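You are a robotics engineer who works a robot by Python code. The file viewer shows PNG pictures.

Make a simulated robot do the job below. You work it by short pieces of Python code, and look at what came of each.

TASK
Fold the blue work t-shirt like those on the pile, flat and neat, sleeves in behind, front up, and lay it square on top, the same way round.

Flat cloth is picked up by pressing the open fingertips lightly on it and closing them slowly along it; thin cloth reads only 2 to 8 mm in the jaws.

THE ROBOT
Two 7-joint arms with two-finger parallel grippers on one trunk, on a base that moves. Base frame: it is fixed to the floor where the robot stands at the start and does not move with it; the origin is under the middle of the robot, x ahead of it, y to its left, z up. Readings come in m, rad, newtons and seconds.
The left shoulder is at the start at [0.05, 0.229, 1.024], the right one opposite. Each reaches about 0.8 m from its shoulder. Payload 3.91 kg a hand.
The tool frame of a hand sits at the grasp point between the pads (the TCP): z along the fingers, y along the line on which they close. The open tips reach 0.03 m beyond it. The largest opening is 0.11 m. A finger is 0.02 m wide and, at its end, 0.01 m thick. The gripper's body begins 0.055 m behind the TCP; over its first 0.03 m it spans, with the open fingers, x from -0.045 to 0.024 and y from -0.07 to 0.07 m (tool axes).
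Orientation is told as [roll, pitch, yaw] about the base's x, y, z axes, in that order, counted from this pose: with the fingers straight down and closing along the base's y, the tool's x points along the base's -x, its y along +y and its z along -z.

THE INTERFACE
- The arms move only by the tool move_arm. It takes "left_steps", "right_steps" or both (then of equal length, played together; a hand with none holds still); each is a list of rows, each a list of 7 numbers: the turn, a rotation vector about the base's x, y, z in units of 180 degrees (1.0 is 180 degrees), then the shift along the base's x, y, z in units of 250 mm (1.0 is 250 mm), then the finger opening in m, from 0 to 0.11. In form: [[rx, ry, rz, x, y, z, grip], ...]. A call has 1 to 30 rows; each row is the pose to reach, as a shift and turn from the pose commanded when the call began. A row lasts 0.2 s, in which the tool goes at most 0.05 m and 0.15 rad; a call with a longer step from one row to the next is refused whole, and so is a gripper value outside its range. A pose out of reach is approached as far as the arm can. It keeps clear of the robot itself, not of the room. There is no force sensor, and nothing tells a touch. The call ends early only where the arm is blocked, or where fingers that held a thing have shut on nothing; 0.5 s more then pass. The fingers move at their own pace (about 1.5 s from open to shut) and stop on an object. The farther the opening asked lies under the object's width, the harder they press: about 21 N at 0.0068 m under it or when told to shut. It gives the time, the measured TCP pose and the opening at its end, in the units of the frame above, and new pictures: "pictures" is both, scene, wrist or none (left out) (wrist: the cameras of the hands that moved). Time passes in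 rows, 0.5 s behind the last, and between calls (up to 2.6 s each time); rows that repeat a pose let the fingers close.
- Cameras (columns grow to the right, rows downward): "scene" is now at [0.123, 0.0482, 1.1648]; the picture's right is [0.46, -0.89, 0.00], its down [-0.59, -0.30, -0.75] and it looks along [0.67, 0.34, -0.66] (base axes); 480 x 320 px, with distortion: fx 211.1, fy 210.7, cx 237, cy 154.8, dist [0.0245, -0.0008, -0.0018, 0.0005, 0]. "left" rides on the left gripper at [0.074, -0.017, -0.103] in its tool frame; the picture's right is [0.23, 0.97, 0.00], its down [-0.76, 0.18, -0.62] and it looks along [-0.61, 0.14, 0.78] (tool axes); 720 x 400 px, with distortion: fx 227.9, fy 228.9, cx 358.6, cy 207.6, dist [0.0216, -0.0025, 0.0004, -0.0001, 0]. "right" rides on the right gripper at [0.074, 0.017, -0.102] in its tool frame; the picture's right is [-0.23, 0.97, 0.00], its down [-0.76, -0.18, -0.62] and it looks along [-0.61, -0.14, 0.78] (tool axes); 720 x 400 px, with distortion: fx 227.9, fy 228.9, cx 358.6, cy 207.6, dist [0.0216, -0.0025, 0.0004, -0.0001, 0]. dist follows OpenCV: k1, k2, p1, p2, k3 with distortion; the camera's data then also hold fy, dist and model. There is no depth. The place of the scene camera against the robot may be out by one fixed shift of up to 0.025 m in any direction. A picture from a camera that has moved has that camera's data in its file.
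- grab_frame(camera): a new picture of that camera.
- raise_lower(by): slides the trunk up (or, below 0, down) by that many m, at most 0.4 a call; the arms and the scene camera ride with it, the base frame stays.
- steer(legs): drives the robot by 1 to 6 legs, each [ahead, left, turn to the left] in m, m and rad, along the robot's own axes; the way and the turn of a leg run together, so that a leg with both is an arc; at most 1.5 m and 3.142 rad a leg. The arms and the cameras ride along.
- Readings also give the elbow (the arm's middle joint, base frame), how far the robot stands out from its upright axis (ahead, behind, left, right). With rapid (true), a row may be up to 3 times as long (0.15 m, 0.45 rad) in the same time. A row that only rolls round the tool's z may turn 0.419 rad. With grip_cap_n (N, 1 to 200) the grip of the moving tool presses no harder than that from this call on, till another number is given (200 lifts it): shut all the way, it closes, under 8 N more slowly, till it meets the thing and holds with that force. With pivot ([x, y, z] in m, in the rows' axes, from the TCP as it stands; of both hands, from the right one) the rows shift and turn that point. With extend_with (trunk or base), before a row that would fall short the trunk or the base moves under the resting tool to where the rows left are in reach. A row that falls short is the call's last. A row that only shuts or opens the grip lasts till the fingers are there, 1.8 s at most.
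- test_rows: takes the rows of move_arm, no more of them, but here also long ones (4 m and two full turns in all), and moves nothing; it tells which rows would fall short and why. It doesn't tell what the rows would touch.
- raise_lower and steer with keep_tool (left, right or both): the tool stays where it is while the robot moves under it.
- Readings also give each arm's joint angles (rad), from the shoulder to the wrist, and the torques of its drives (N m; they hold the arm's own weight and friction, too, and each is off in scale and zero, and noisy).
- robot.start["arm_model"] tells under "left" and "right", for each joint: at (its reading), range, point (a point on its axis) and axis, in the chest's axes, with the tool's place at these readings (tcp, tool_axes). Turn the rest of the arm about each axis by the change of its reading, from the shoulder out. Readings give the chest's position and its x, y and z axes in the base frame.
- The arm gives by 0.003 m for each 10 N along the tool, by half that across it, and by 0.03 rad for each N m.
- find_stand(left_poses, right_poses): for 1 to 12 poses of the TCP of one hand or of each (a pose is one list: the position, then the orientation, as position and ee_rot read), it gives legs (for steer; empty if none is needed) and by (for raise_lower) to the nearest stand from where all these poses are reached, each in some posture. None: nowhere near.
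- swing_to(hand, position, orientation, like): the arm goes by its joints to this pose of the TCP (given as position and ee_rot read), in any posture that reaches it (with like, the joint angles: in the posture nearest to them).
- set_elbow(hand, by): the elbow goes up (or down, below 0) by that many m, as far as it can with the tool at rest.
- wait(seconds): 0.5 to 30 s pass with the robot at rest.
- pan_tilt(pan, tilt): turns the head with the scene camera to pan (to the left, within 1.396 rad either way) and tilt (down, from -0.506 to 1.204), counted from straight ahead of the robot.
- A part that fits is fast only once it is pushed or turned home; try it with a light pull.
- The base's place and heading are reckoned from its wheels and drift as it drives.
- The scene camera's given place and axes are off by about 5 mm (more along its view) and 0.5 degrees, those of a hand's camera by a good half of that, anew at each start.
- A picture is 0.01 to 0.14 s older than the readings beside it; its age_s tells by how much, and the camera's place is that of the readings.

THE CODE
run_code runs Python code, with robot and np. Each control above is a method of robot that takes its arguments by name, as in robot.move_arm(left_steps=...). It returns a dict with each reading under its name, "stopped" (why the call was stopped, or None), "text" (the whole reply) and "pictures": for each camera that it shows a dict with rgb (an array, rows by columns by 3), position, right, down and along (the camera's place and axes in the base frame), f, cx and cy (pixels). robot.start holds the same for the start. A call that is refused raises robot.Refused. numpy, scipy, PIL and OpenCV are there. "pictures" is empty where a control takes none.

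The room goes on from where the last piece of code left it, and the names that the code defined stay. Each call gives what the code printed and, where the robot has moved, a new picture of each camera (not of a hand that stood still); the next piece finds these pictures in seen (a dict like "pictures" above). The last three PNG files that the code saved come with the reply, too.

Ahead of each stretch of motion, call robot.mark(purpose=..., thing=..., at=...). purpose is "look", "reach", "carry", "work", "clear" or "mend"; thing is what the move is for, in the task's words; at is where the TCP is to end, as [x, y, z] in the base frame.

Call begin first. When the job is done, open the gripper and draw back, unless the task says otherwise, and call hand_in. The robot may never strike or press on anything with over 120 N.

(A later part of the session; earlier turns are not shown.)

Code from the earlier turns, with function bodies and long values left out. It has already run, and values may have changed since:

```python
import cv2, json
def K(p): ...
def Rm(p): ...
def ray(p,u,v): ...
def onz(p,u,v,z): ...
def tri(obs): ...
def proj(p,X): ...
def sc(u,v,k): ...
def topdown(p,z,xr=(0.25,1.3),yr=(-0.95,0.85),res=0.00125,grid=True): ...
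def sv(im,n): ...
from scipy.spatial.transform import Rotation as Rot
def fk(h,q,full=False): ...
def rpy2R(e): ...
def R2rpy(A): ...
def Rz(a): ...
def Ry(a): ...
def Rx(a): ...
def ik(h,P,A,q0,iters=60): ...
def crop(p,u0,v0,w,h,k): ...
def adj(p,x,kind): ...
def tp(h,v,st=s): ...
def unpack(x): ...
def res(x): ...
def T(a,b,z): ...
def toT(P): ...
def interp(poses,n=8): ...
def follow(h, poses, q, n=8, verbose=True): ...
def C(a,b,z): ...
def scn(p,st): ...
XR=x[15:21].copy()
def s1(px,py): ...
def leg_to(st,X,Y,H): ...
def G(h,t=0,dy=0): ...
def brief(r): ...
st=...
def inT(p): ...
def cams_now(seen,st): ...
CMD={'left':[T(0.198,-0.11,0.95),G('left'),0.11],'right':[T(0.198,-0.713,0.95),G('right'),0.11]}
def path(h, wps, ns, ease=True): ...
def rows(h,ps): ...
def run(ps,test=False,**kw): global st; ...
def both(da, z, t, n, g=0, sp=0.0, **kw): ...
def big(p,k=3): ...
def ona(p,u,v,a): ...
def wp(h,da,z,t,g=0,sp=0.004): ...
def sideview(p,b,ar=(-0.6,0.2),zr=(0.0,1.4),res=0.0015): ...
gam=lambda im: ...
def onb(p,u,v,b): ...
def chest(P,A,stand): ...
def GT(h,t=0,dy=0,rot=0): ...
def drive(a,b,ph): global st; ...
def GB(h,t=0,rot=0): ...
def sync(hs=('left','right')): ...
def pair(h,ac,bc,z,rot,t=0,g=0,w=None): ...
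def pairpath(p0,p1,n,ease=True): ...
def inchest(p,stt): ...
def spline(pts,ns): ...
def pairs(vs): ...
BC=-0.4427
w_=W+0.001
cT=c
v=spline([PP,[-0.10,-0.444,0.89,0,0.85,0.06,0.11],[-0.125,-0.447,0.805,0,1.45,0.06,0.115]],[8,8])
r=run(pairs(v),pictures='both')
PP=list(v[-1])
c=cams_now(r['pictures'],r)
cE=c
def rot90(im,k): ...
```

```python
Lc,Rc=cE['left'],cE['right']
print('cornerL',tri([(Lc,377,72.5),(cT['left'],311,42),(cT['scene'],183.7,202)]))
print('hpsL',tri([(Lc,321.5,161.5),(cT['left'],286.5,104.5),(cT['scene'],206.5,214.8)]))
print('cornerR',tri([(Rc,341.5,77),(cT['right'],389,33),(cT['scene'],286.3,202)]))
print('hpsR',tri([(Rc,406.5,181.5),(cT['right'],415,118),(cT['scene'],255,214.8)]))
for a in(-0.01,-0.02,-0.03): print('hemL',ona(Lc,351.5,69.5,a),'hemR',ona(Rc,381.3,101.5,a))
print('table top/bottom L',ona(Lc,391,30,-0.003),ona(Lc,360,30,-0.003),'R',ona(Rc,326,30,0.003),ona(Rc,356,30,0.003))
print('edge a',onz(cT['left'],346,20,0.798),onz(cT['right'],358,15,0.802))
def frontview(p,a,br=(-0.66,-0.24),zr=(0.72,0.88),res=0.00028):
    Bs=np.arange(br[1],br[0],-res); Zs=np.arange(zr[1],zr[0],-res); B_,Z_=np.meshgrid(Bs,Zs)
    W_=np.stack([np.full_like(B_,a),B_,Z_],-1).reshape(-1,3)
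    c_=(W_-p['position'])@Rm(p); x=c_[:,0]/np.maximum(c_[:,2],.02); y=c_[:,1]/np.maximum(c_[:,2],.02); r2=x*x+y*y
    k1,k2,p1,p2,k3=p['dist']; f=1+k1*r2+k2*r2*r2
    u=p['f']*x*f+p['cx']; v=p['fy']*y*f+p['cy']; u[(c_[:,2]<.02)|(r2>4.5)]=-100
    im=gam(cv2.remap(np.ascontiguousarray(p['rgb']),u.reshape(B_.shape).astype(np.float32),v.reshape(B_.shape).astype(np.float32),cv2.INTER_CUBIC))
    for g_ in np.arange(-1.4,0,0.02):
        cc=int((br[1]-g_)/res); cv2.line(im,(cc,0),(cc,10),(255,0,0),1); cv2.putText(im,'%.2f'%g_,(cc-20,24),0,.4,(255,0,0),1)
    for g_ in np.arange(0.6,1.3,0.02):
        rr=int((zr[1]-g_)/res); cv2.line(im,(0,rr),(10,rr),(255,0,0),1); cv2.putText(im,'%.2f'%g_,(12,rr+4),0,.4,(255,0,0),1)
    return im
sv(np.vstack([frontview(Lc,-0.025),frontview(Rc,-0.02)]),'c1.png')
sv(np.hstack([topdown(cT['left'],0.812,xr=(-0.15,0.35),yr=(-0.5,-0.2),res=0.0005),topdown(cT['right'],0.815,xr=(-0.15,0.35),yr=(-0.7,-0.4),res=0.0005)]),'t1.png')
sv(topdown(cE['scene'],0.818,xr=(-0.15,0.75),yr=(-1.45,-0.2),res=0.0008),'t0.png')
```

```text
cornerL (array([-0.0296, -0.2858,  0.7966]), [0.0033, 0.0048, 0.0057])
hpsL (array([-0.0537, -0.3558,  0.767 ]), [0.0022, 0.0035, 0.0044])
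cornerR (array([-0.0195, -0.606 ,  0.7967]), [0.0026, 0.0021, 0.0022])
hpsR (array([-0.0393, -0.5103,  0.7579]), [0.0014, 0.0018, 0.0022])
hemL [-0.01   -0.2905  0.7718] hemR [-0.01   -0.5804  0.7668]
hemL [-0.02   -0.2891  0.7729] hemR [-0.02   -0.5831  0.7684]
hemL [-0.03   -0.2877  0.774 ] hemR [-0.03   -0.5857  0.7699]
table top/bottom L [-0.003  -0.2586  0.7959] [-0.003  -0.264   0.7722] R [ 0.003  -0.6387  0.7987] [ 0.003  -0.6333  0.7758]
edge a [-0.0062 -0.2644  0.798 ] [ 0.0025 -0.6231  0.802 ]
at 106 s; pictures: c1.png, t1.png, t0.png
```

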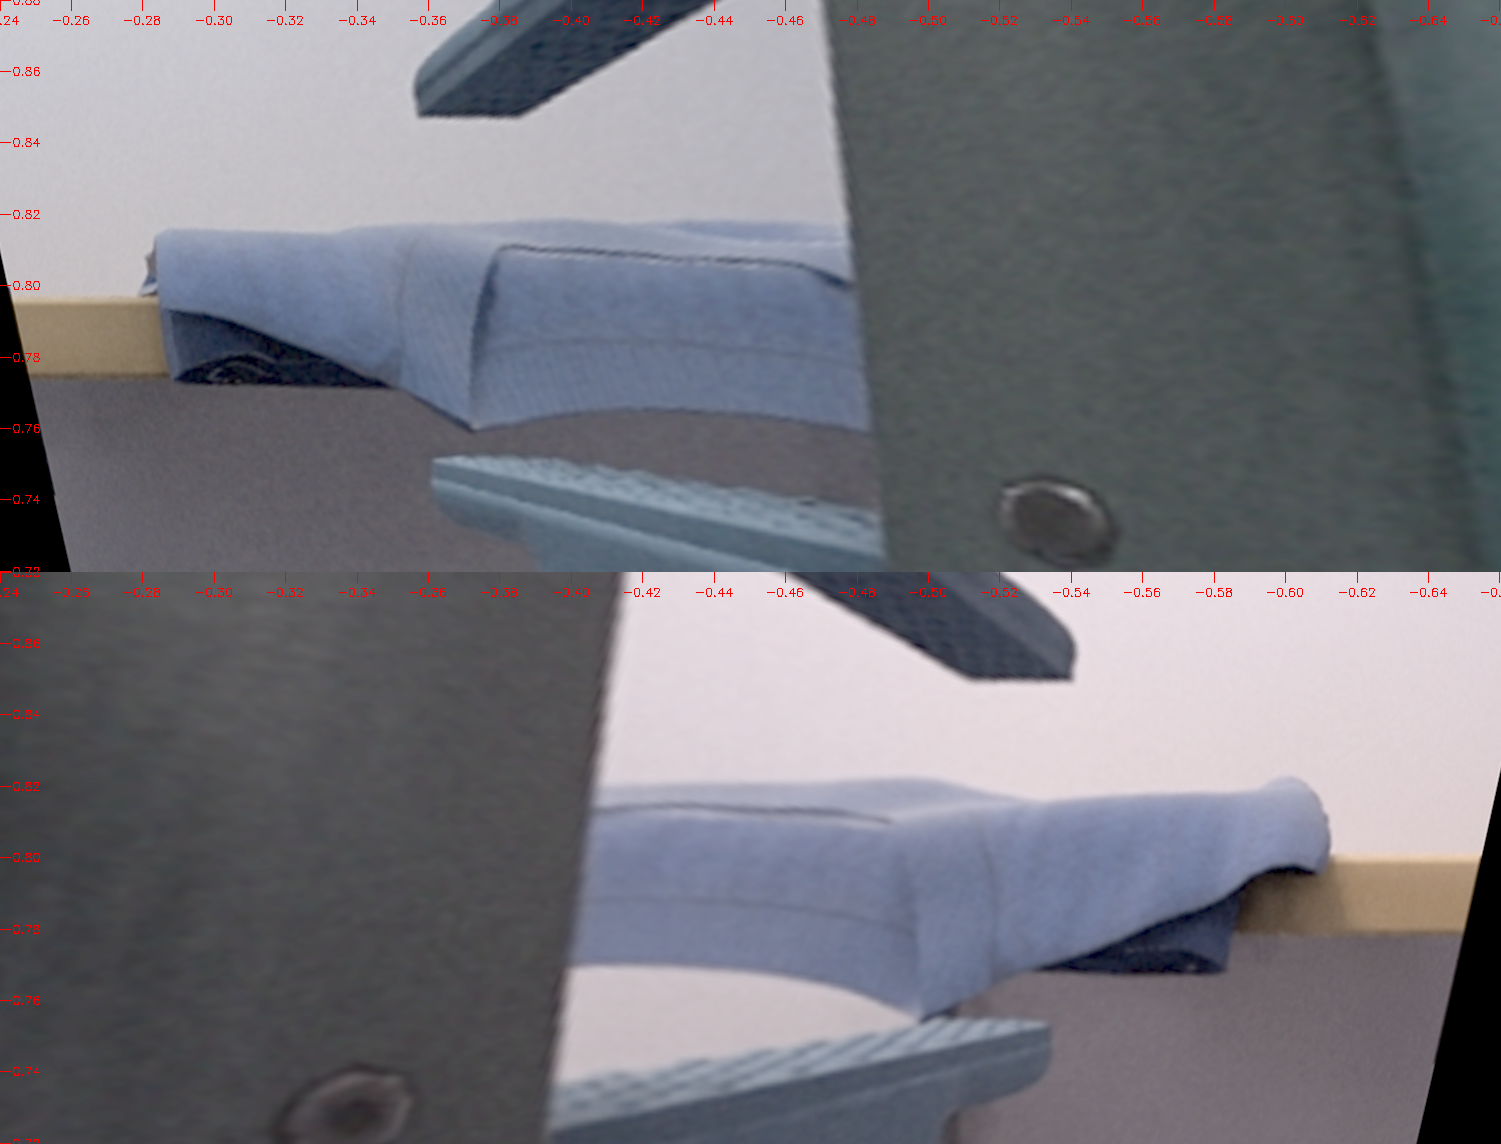

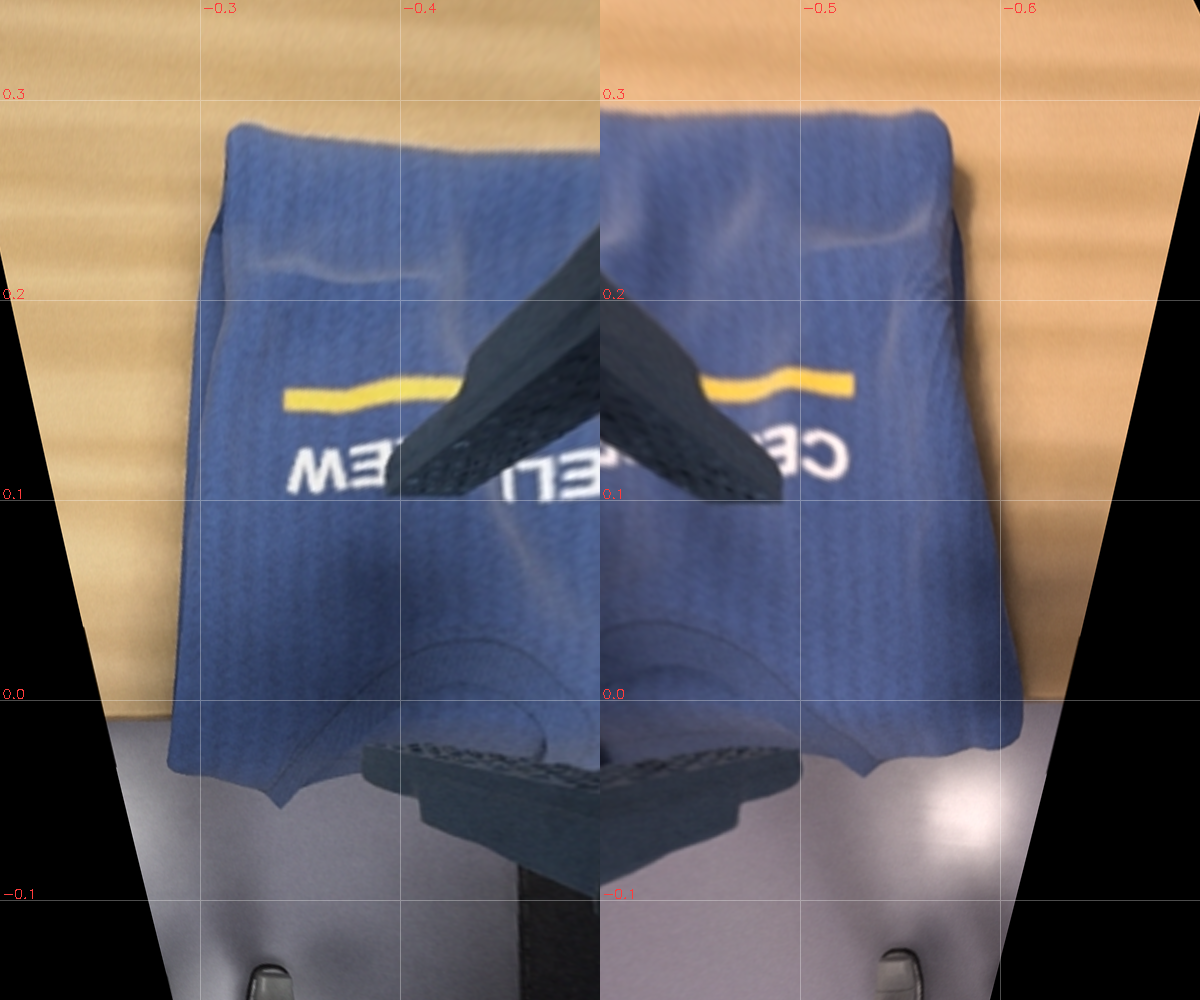

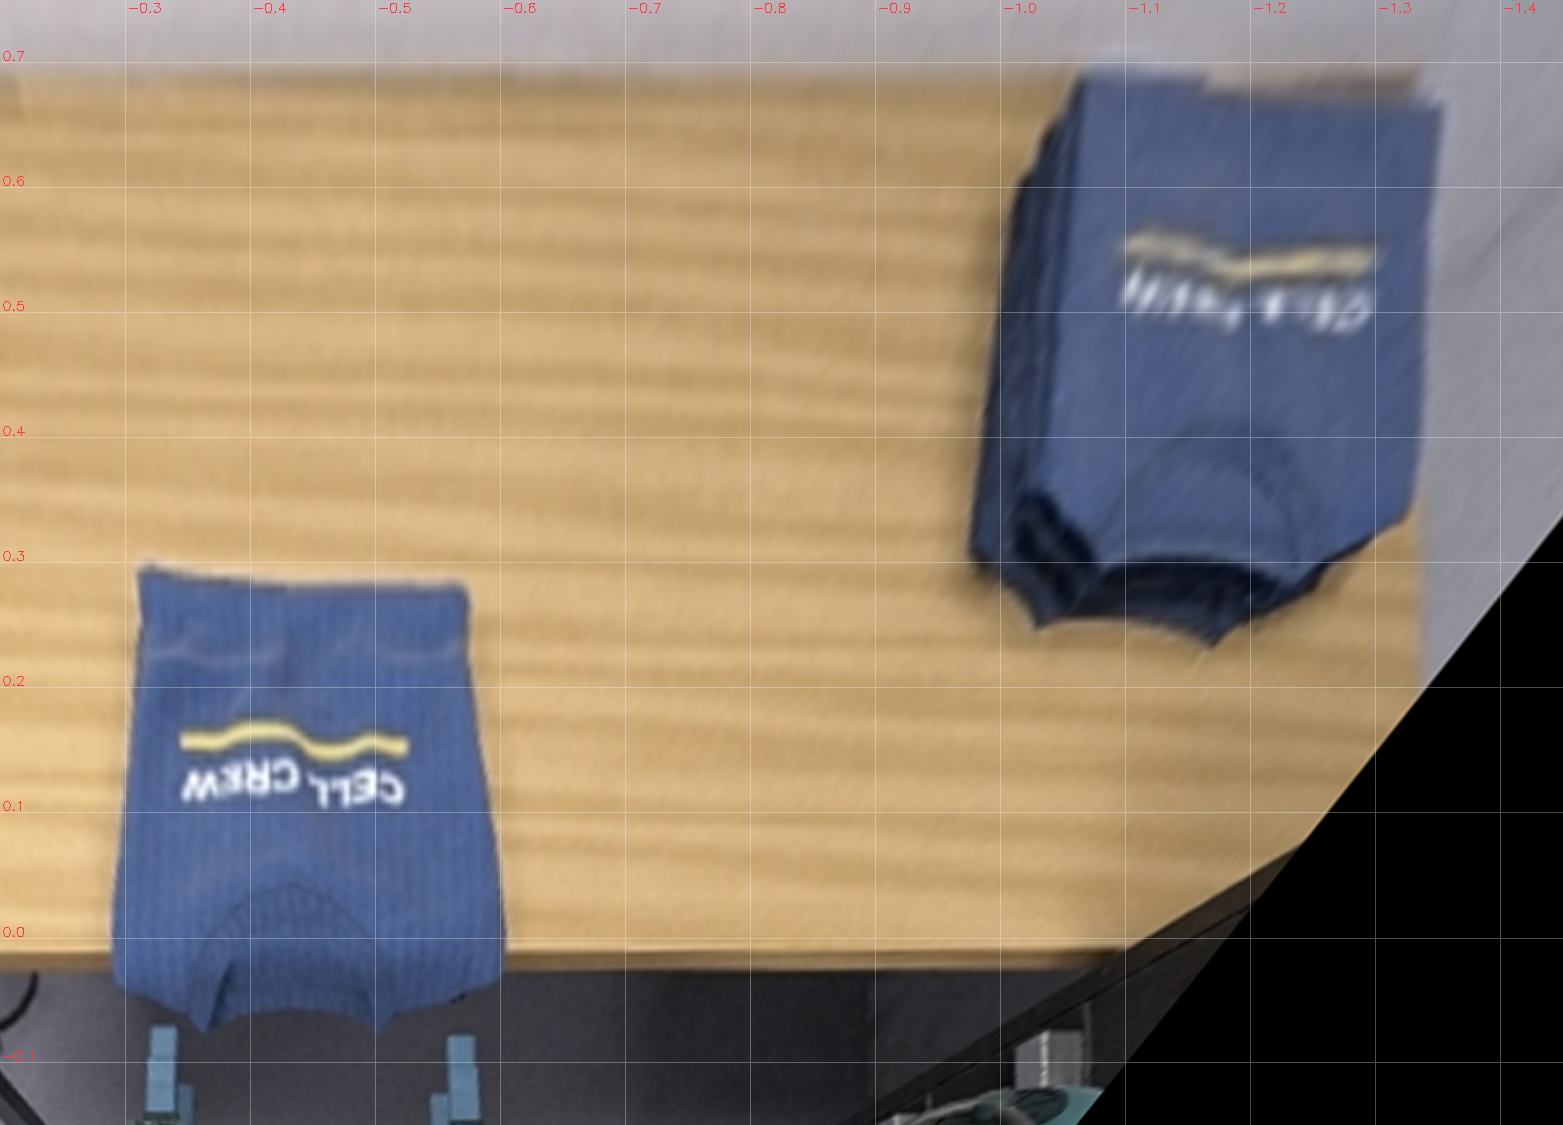

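```python
AE={'left':-0.005,'right':0.0025}; ZE={'left':0.796,'right':0.800}; BG={'left':-0.326,'right':-0.546}
def tip(h,da,dz,t,g,b=None,gg=None):
    # pose with the lower pad's tip at (edge+da, top+dz); gg: the opening that the jaws truly have
    gg=g if gg is None else gg
    f=np.array([np.sin(t),0,-np.cos(t)]); n=np.array([-np.cos(t),0,-np.sin(t)])
    P=np.array([AE[h]+da,BG[h] if b is None else b,ZE[h]+dz])-0.03*f-gg/2*n
    return (T(*P),GB(h,t,0),g)
robot.mark(purpose='reach',thing='the blue work t-shirt',at=tip('left',-0.007,0,1.75,0.01)[0].tolist())
ps={h:path(h,[tip(h,-0.045,-0.043,1.9,0.075)],[6]) for h in AE}
run(ps,test=True)
r=run(ps,pictures='both')
c=cams_now(r['pictures'],r); cF=c
sv(gam(np.hstack([rot90(crop(c['left'],260,10,220,230,4),1),rot90(crop(c['right'],240,10,220,230,4),-1)])),'c2.png')
```

```text
every row is in reach
t 108.2 stopped None base [-0.1113, 0.1456, 0.092] chest z 1.2052 out [0.49, 0.3, 0.36, 0.36]
  left T [-0.0905 -0.3264  0.7787] rpy [1.904, 0.005, -1.477] w 0.0762 q [0.648, 0.258, -2.04, 1.066, -1.115, -1.742, 0.871] tq [9.68, -0.22, 1.8, 1.64, -0.77, -0.82, -0.08]
  right T [-0.0832 -0.5465  0.7824] rpy [-1.9, 0.0, 1.669] w 0.0748 q [0.661, 0.239, -2.046, 1.061, -1.094, -1.733, 0.867] tq [8.12, 0.64, 2.12, 1.32, -0.46, -0.73, -0.21]
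  err left [ 0.     -0.0004 -0.0001]
  err right [-0.0002 -0.0005 -0.0004]
at 108 s; pictures: scene, right, left, c2.png
```

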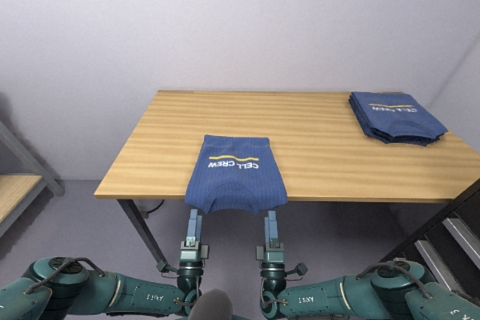

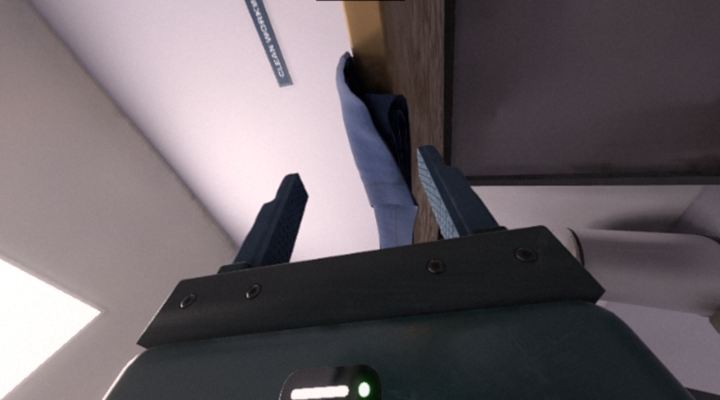

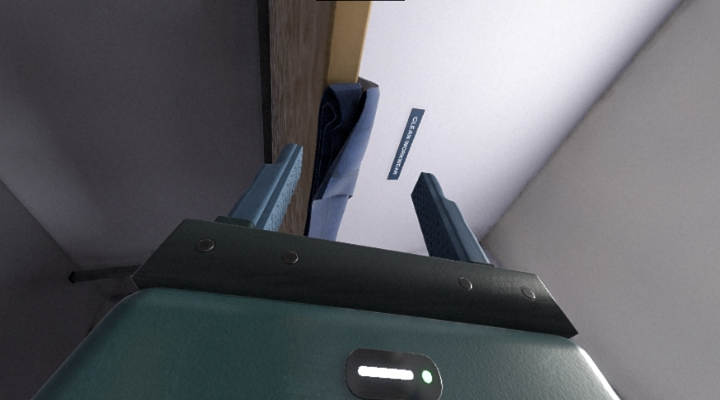

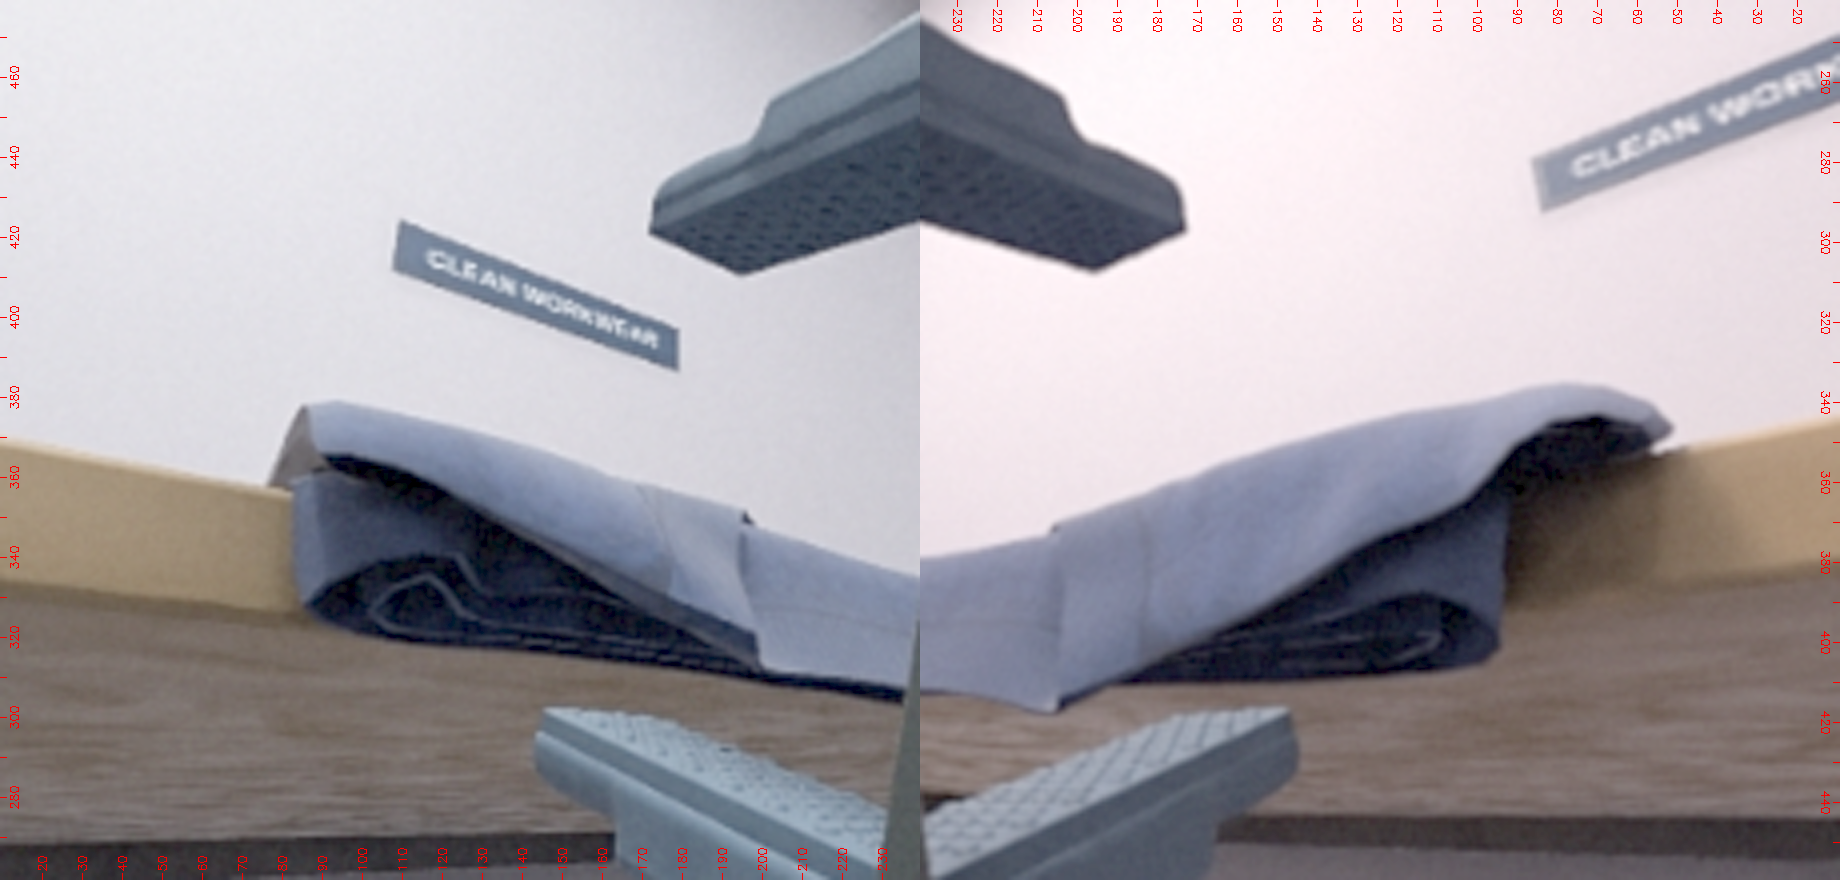

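```python
def az(obs):
    A=np.zeros((2,2));b=np.zeros(2)
    for p,u,v in obs:
        o,d=ray(p,u,v); o=o[[0,2]]; d=d[[0,2]]; d/=np.linalg.norm(d); M_=np.eye(2)-np.outer(d,d); A+=M_; b+=M_@o
    return np.linalg.solve(A,b)
lp=lambda x,y:(480-y/4-.5,10+x/4-.5); rp=lambda x,y:(240+y/4-.5,240-(x-920)/4-.5)
print('L table top',az([(cE['left'],*lp(150,366)),(cF['left'],*lp(200,474)),(cT['left'],346,20)]),'bottom',az([(cE['left'],*lp(150,487)),(cF['left'],*lp(200,610))]))
print('R table top',az([(cE['right'],*rp(1680,360)),(cF['right'],*rp(1750,438)),(cT['right'],358,15)]),'bottom',az([(cE['right'],*rp(1680,480)),(cF['right'],*rp(1750,577))]))
print('L hem',az([(cE['left'],*lp(400,548)),(cF['left'],*lp(530,655))]),tri([(cE['left'],*lp(241,510)),(cF['left'],*lp(305,605))]))
print('R hem',az([(cE['right'],*rp(1330,593)),(cF['right'],*rp(1250,682))]),tri([(cE['right'],*rp(1471,566)),(cF['right'],*rp(1500,650))]))
print('L corner',tri([(cE['left'],*lp(252,410)),(cF['left'],*lp(320,455))]),'R',tri([(cE['right'],*rp(1575,405)),(cF['right'],*rp(1672,429))]))
for h in('left','right'): print(h,[toT(tp(h,(sx*0.008,sy*st[h+'_gripper_width']/2,0.03),st)) for sx in(1,) for sy in(1,-1)],proj(cF[h],[toT(tp(h,(0.008,sy*st[h+'_gripper_width']/2,0.03),st)) for sy in(1,-1)]))
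print(lp(545,708),lp(650,232),rp(1287,708),rp(1186,230))
```

```text
L table top [-0.0058  0.7964] bottom [-0.0029  0.7728]
R table top [0.0031 0.7994] bottom [0.0012 0.7761]
L hem [-0.0089  0.7699] (array([-0.0151, -0.2901,  0.7728]), [0.0003, 0.0003])
R hem [-0.0082  0.7657] (array([-0.0084, -0.5799,  0.7669]), [0.0, 0.0])
L corner (array([-0.0314, -0.2851,  0.7934]), [0.0002, 0.0002]) R (array([-0.0143, -0.6095,  0.7963]), [0.0007, 0.0007])
left [array([-0.0746, -0.3186,  0.8246]), array([-0.0497, -0.3182,  0.7525])] [[418.2815 170.2854]
 [302.999  145.5368]]
right [array([-0.0427, -0.5543,  0.7567]), array([-0.0669, -0.5544,  0.8275])] [[412.9936 154.4637]
 [297.4942 178.6305]]
(302.5, 145.75) (421.5, 172.0) (416.5, 147.75) (297.0, 173.0)
at 108 s; pictures: none, as the robot has not moved
```

```python
def unadj(p,x):
    q=dict(p); Rr=Rm(p)@Rot.from_rotvec(x[3:6]).as_matrix().T
    q['position']=np.array(p['position'])-Rr@x[0:3]; q['right'],q['down'],q['along']=Rr[:,0],Rr[:,1],Rr[:,2]; return q
e_,f_,t_=[unadj(k['right'],XR) for k in(cE,cF,cT)]
print('R top',az([(e_,*rp(1680,360)),(f_,*rp(1750,438)),(t_,358,15)]),'bottom',az([(e_,*rp(1680,480)),(f_,*rp(1750,577))]),'hem',az([(e_,*rp(1330,593)),(f_,*rp(1250,682))]))
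print(proj(f_,[toT(tp('right',(0.008,sy*st['right_gripper_width']/2,0.03),st)) for sy in(1,-1)]))
XR0=XR.copy(); XR=np.zeros(6)
AE={'left':-0.0045,'right':-0.0015}; ZE={'left':0.7964,'right':0.8005}
ps={h:path(h,[tip(h,-0.02,-0.044,1.72,0.08),tip(h,0.014,-0.042,1.6,0.08),tip(h,0.014,-0.027,1.55,0.08)],[3,4,3]) for h in AE}
r=run(ps,pictures='wrist')
c=cams_now(r['pictures'],r)
def wr(c,n='c2.png'): sv(gam(np.hstack([rot90(crop(c['left'],260,50,190,190,5),1),rot90(crop(c['right'],270,50,190,190,5),-1)])),n)
wr(c)
```

```text
R top [0.0049 0.8023] bottom [0.0023 0.7783] hem [-0.0069  0.7676]
[[415.0842 149.8779]
 [301.3268 173.886 ]]
t 110.7 stopped None base [-0.1113, 0.1456, 0.092] chest z 1.2043 out [0.55, 0.3, 0.41, 0.4]
  left T [-0.0202 -0.3265  0.8097] rpy [1.557, 0.004, -1.477] w 0.0791 q [0.852, 0.41, -1.948, 1.403, -0.812, -1.407, 0.667] tq [12.84, 0.34, 2.9, 1.85, -1.05, -0.67, -0.06]
  right T [-0.0173 -0.5463  0.8139] rpy [-1.555, 0.003, 1.668] w 0.0808 q [0.866, 0.393, -1.951, 1.405, -0.789, -1.414, 0.653] tq [9.98, 0.71, 3.38, 0.98, -0.76, -0.72, -0.18]
  err left [-0.0005 -0.0005 -0.0003]
  err right [-0.0006 -0.0003 -0.0002]
at 111 s; pictures: scene, right, left, c2.png
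```

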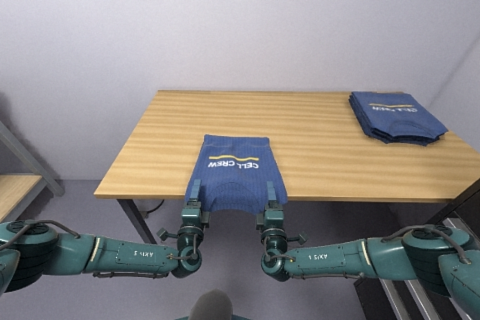

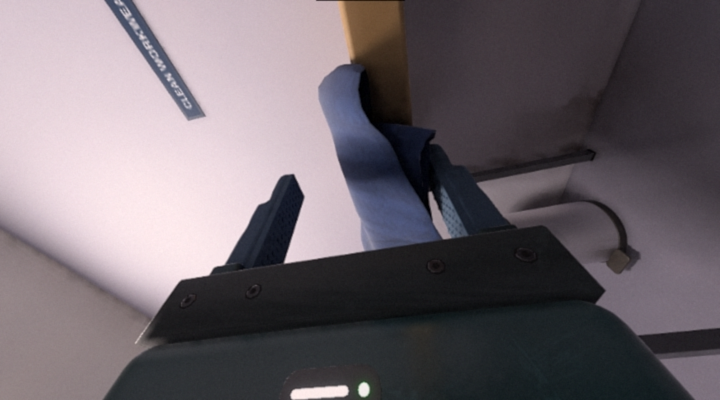

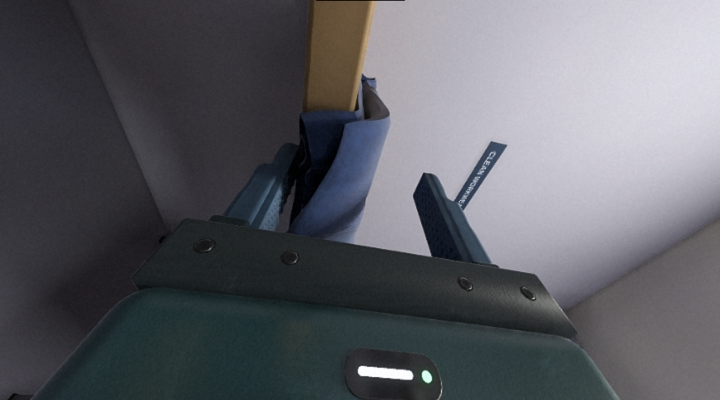

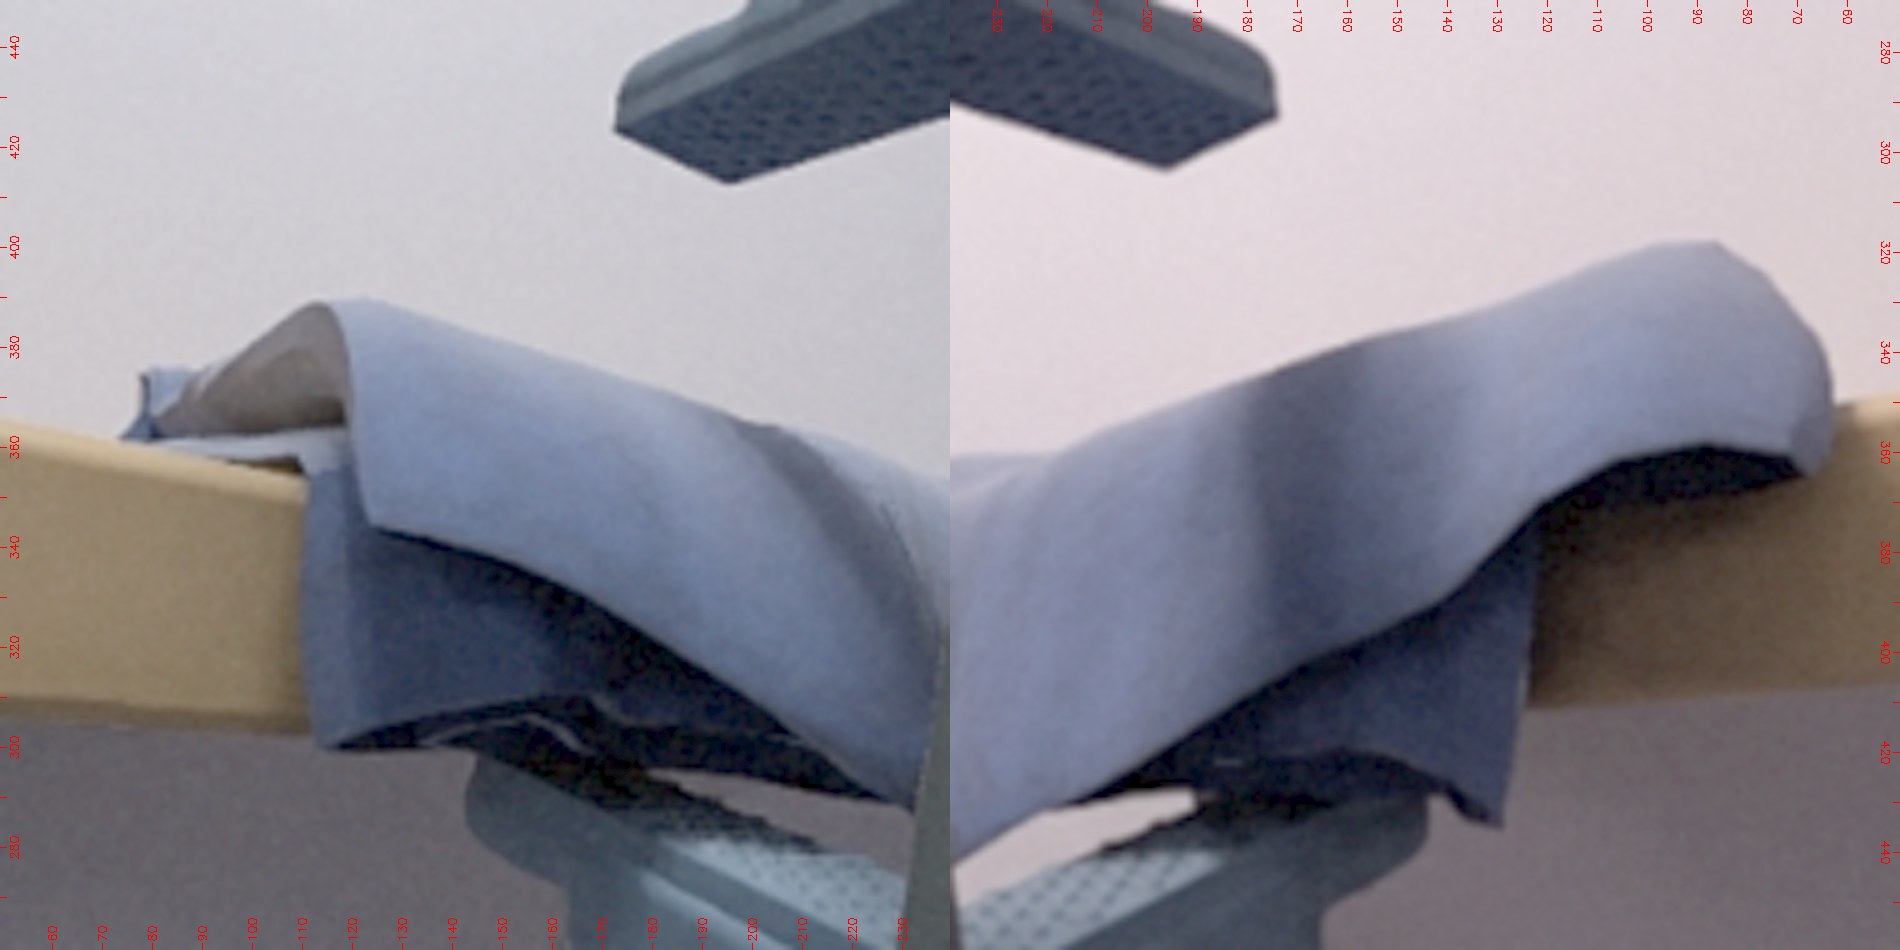

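```python
AE={'left':-0.005,'right':0.003}; ZE={'left':0.7964,'right':0.8015}
robot.mark(purpose='work',thing='the blue work t-shirt',at=tip('left',-0.006,0,1.65,0.01)[0].tolist())
ps={h:path(h,[tip(h,0.003,-0.026,1.56,0.08),tip(h,-0.004,-0.024,1.6,0.08),tip(h,-0.0055,-0.012,1.7,0.076)],[3,2,4]) for h in AE}
r=run(ps,pictures='wrist')
c=cams_now(r['pictures'],r); wr(c)
```

```text
t 113.0 stopped None base [-0.1113, 0.1456, 0.092] chest z 1.2043 out [0.53, 0.3, 0.4, 0.4]
  left T [-0.0458 -0.3266  0.8181] rpy [1.705, 0.004, -1.478] w 0.0762 q [0.799, 0.4, -1.97, 1.384, -0.96, -1.545, 0.702] tq [11.54, 0.27, 2.57, 2.05, -0.96, -0.68, -0.07]
  right T [-0.0381 -0.5462  0.8229] rpy [-1.7, 0.002, 1.67] w 0.0749 q [0.822, 0.379, -1.976, 1.381, -0.932, -1.539, 0.693] tq [9.62, 1.58, 3.34, 1.43, -0.63, -0.71, -0.19]
  err left [-0.0007 -0.0006 -0.0001]
  err right [-0.0009 -0.0002 -0.0004]
at 113 s; pictures: scene, right, left, c2.png
```

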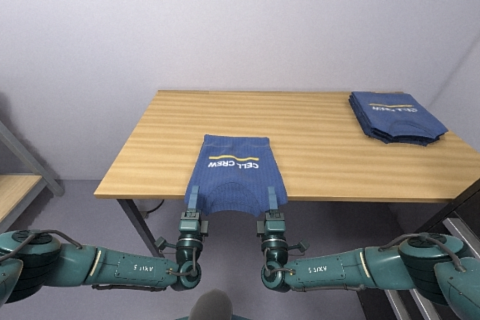

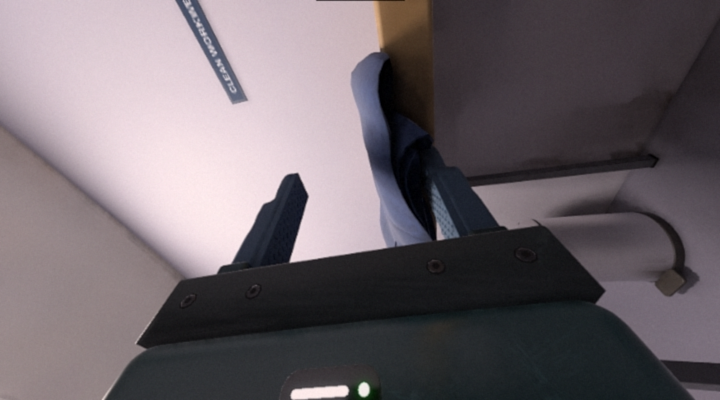

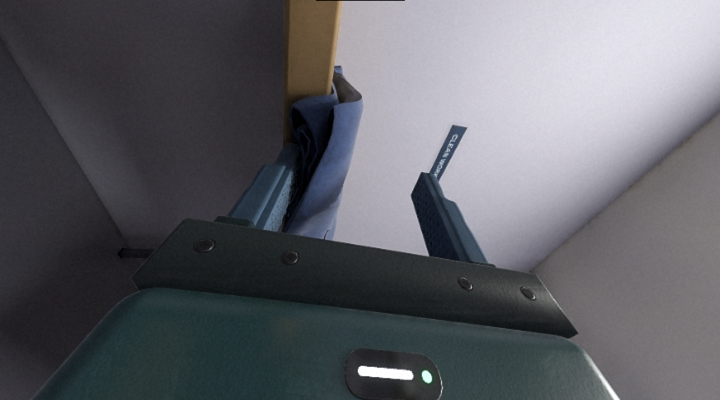

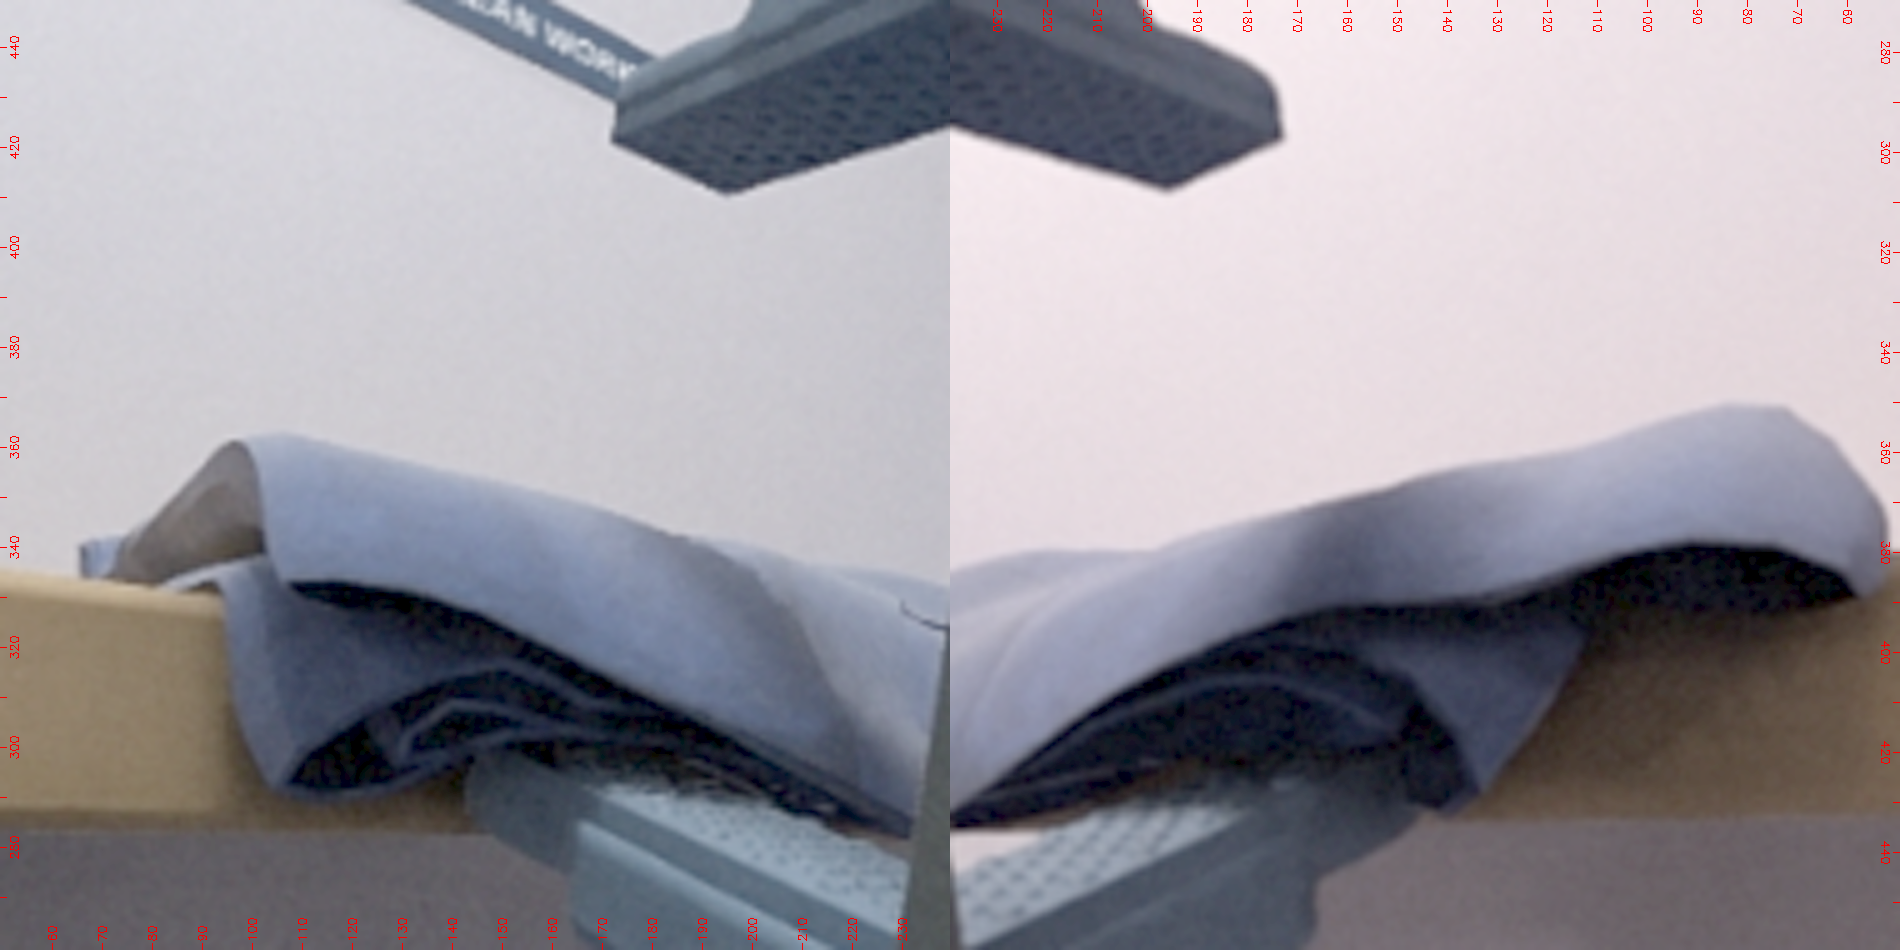

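```python
ps={h:path(h,[tip(h,-0.007,-0.003,1.7,0.06),tip(h,-0.004,0.001,1.62,0.045)],[4,4]) for h in AE}
r=run(ps,pictures='wrist')
c=cams_now(r['pictures'],r); wr(c)
sv(np.hstack([topdown(c['left'],0.799,xr=(-0.1,0.05),yr=(-0.4,-0.25),res=0.0003),topdown(c['right'],0.804,xr=(-0.1,0.05),yr=(-0.63,-0.48),res=0.0003)]),'t1.png')
```

```text
t 115.3 stopped None base [-0.1113, 0.1456, 0.092] chest z 1.205 out [0.53, 0.3, 0.41, 0.41]
  left T [-0.0406 -0.3263  0.818 ] rpy [1.623, 0.004, -1.478] w 0.0454 q [0.833, 0.421, -1.972, 1.44, -0.88, -1.497, 0.67] tq [11.7, -0.29, 2.76, 1.83, -0.99, -0.68, -0.05]
  right T [-0.0325 -0.5457  0.8231] rpy [-1.622, 0.002, 1.67] w 0.0449 q [0.841, 0.403, -1.953, 1.433, -0.866, -1.482, 0.651] tq [9.53, 1.89, 3.14, 1.63, -0.63, -0.7, -0.22]
  err left [-0.0005 -0.0003 -0.0004]
  err right [-0.0005  0.0003 -0.0004]
at 115 s; pictures: scene, right, left, c2.png, t1.png
```

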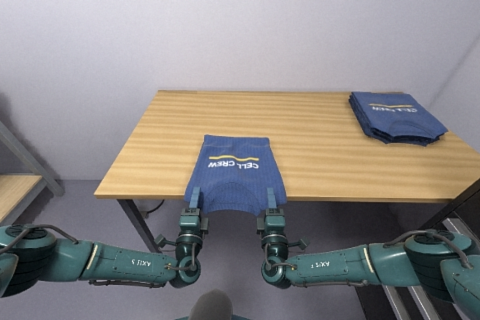

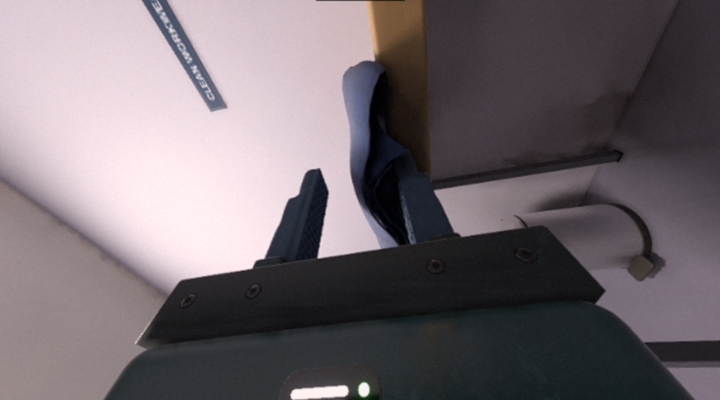

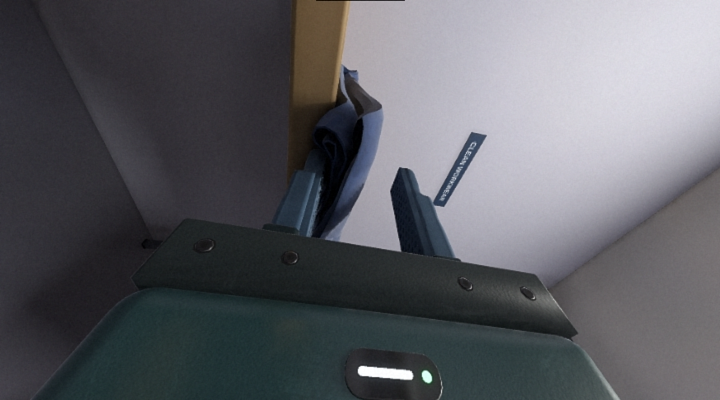

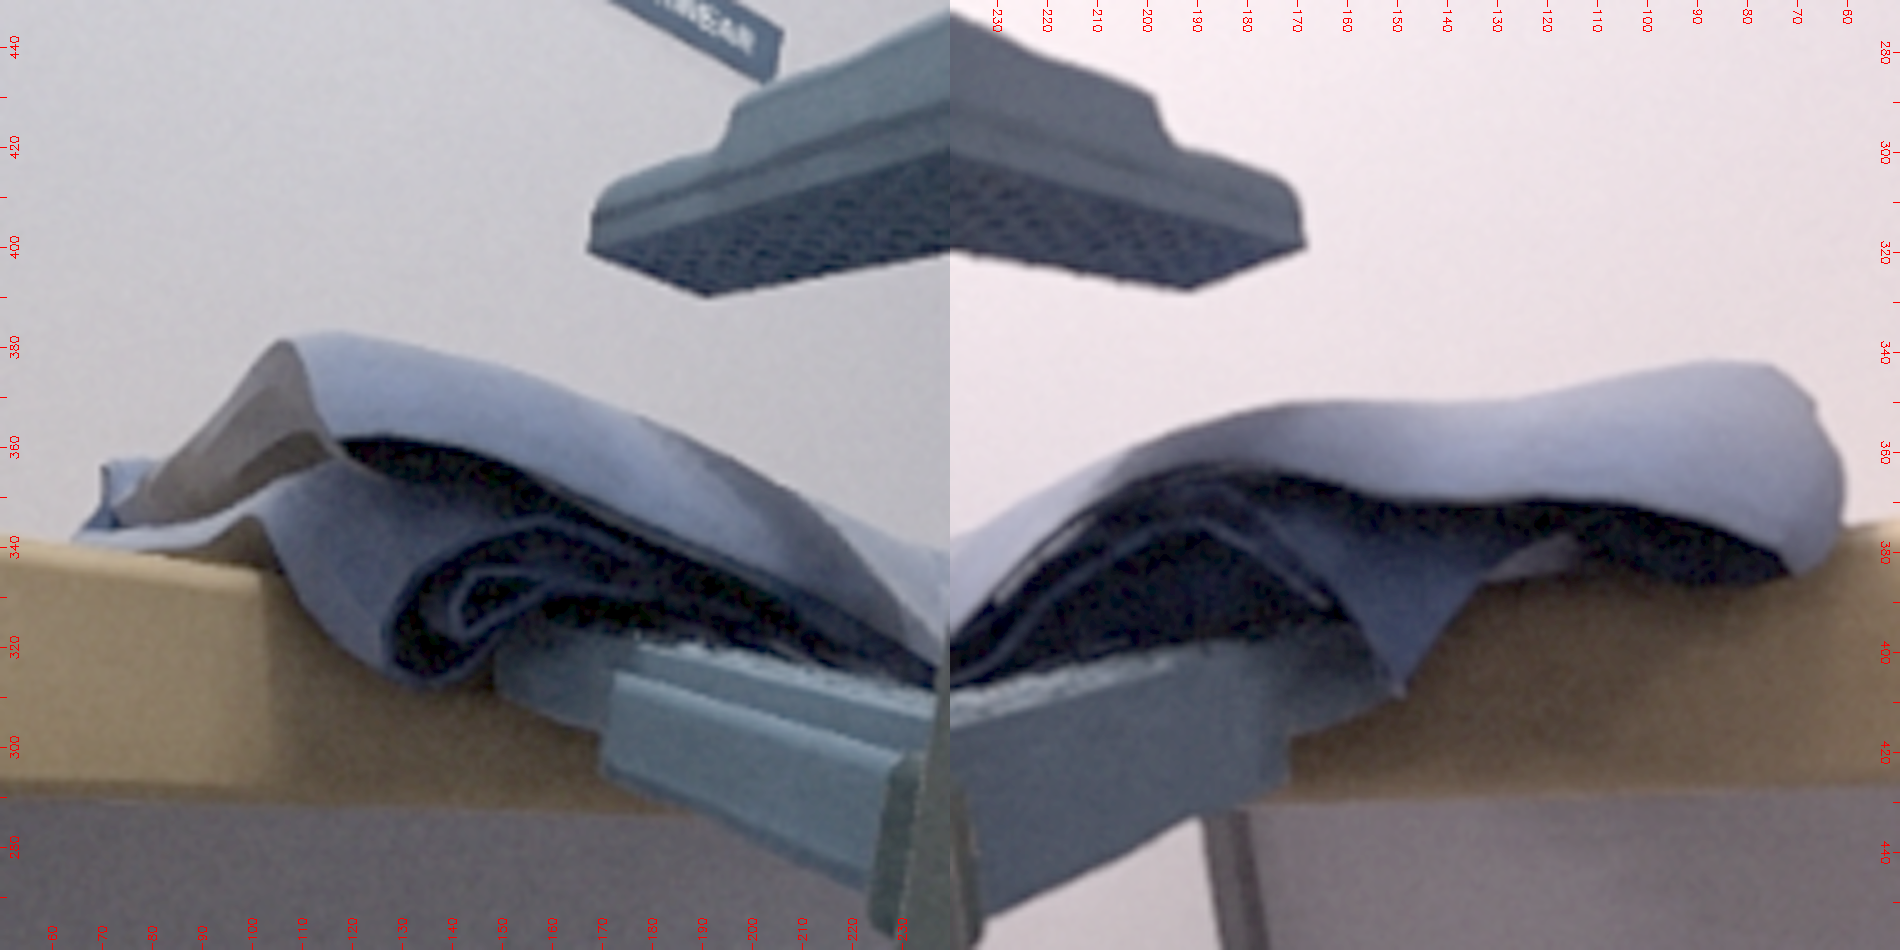

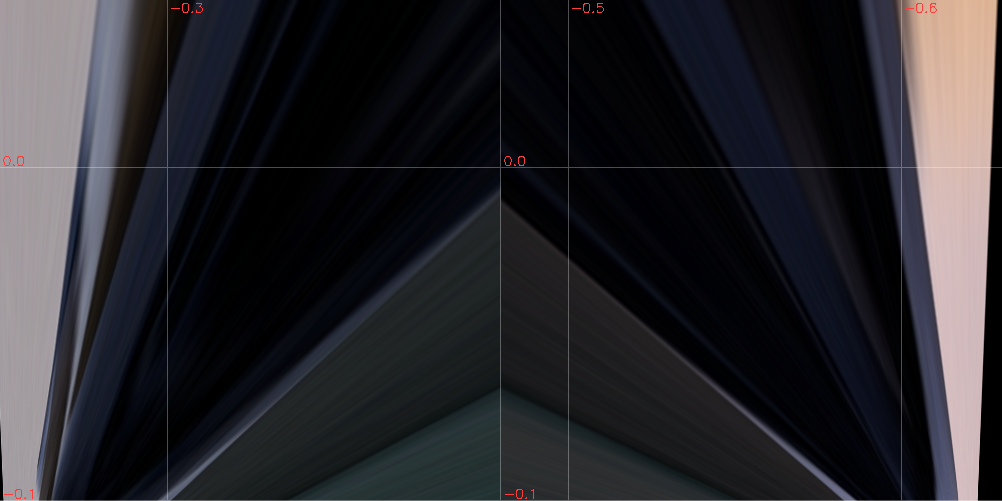

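```python
def avg(cam,n=8):
    ims=[]
    for i in range(n):
        q=robot.grab_frame(camera=cam); p=q['pictures'][cam]; ims.append(p['rgb'].astype(float))
    p=dict(p); p['rgb']=np.mean(ims,0); return p
def enh(p,u0,v0,w,h,k,top=90):
    q=dict(p); q['rgb']=(255*np.clip(p['rgb']/top,0,1)**0.7).astype(np.uint8); return crop(q,u0,v0,w,h,k)
aL,aR=avg('left'),avg('right')
sv(np.hstack([rot90(enh(aL,285,105,100,135,7),1),rot90(enh(aR,335,105,100,135,7),-1)]),'c2.png')
```

```text
at 116 s; pictures: c2.png
```

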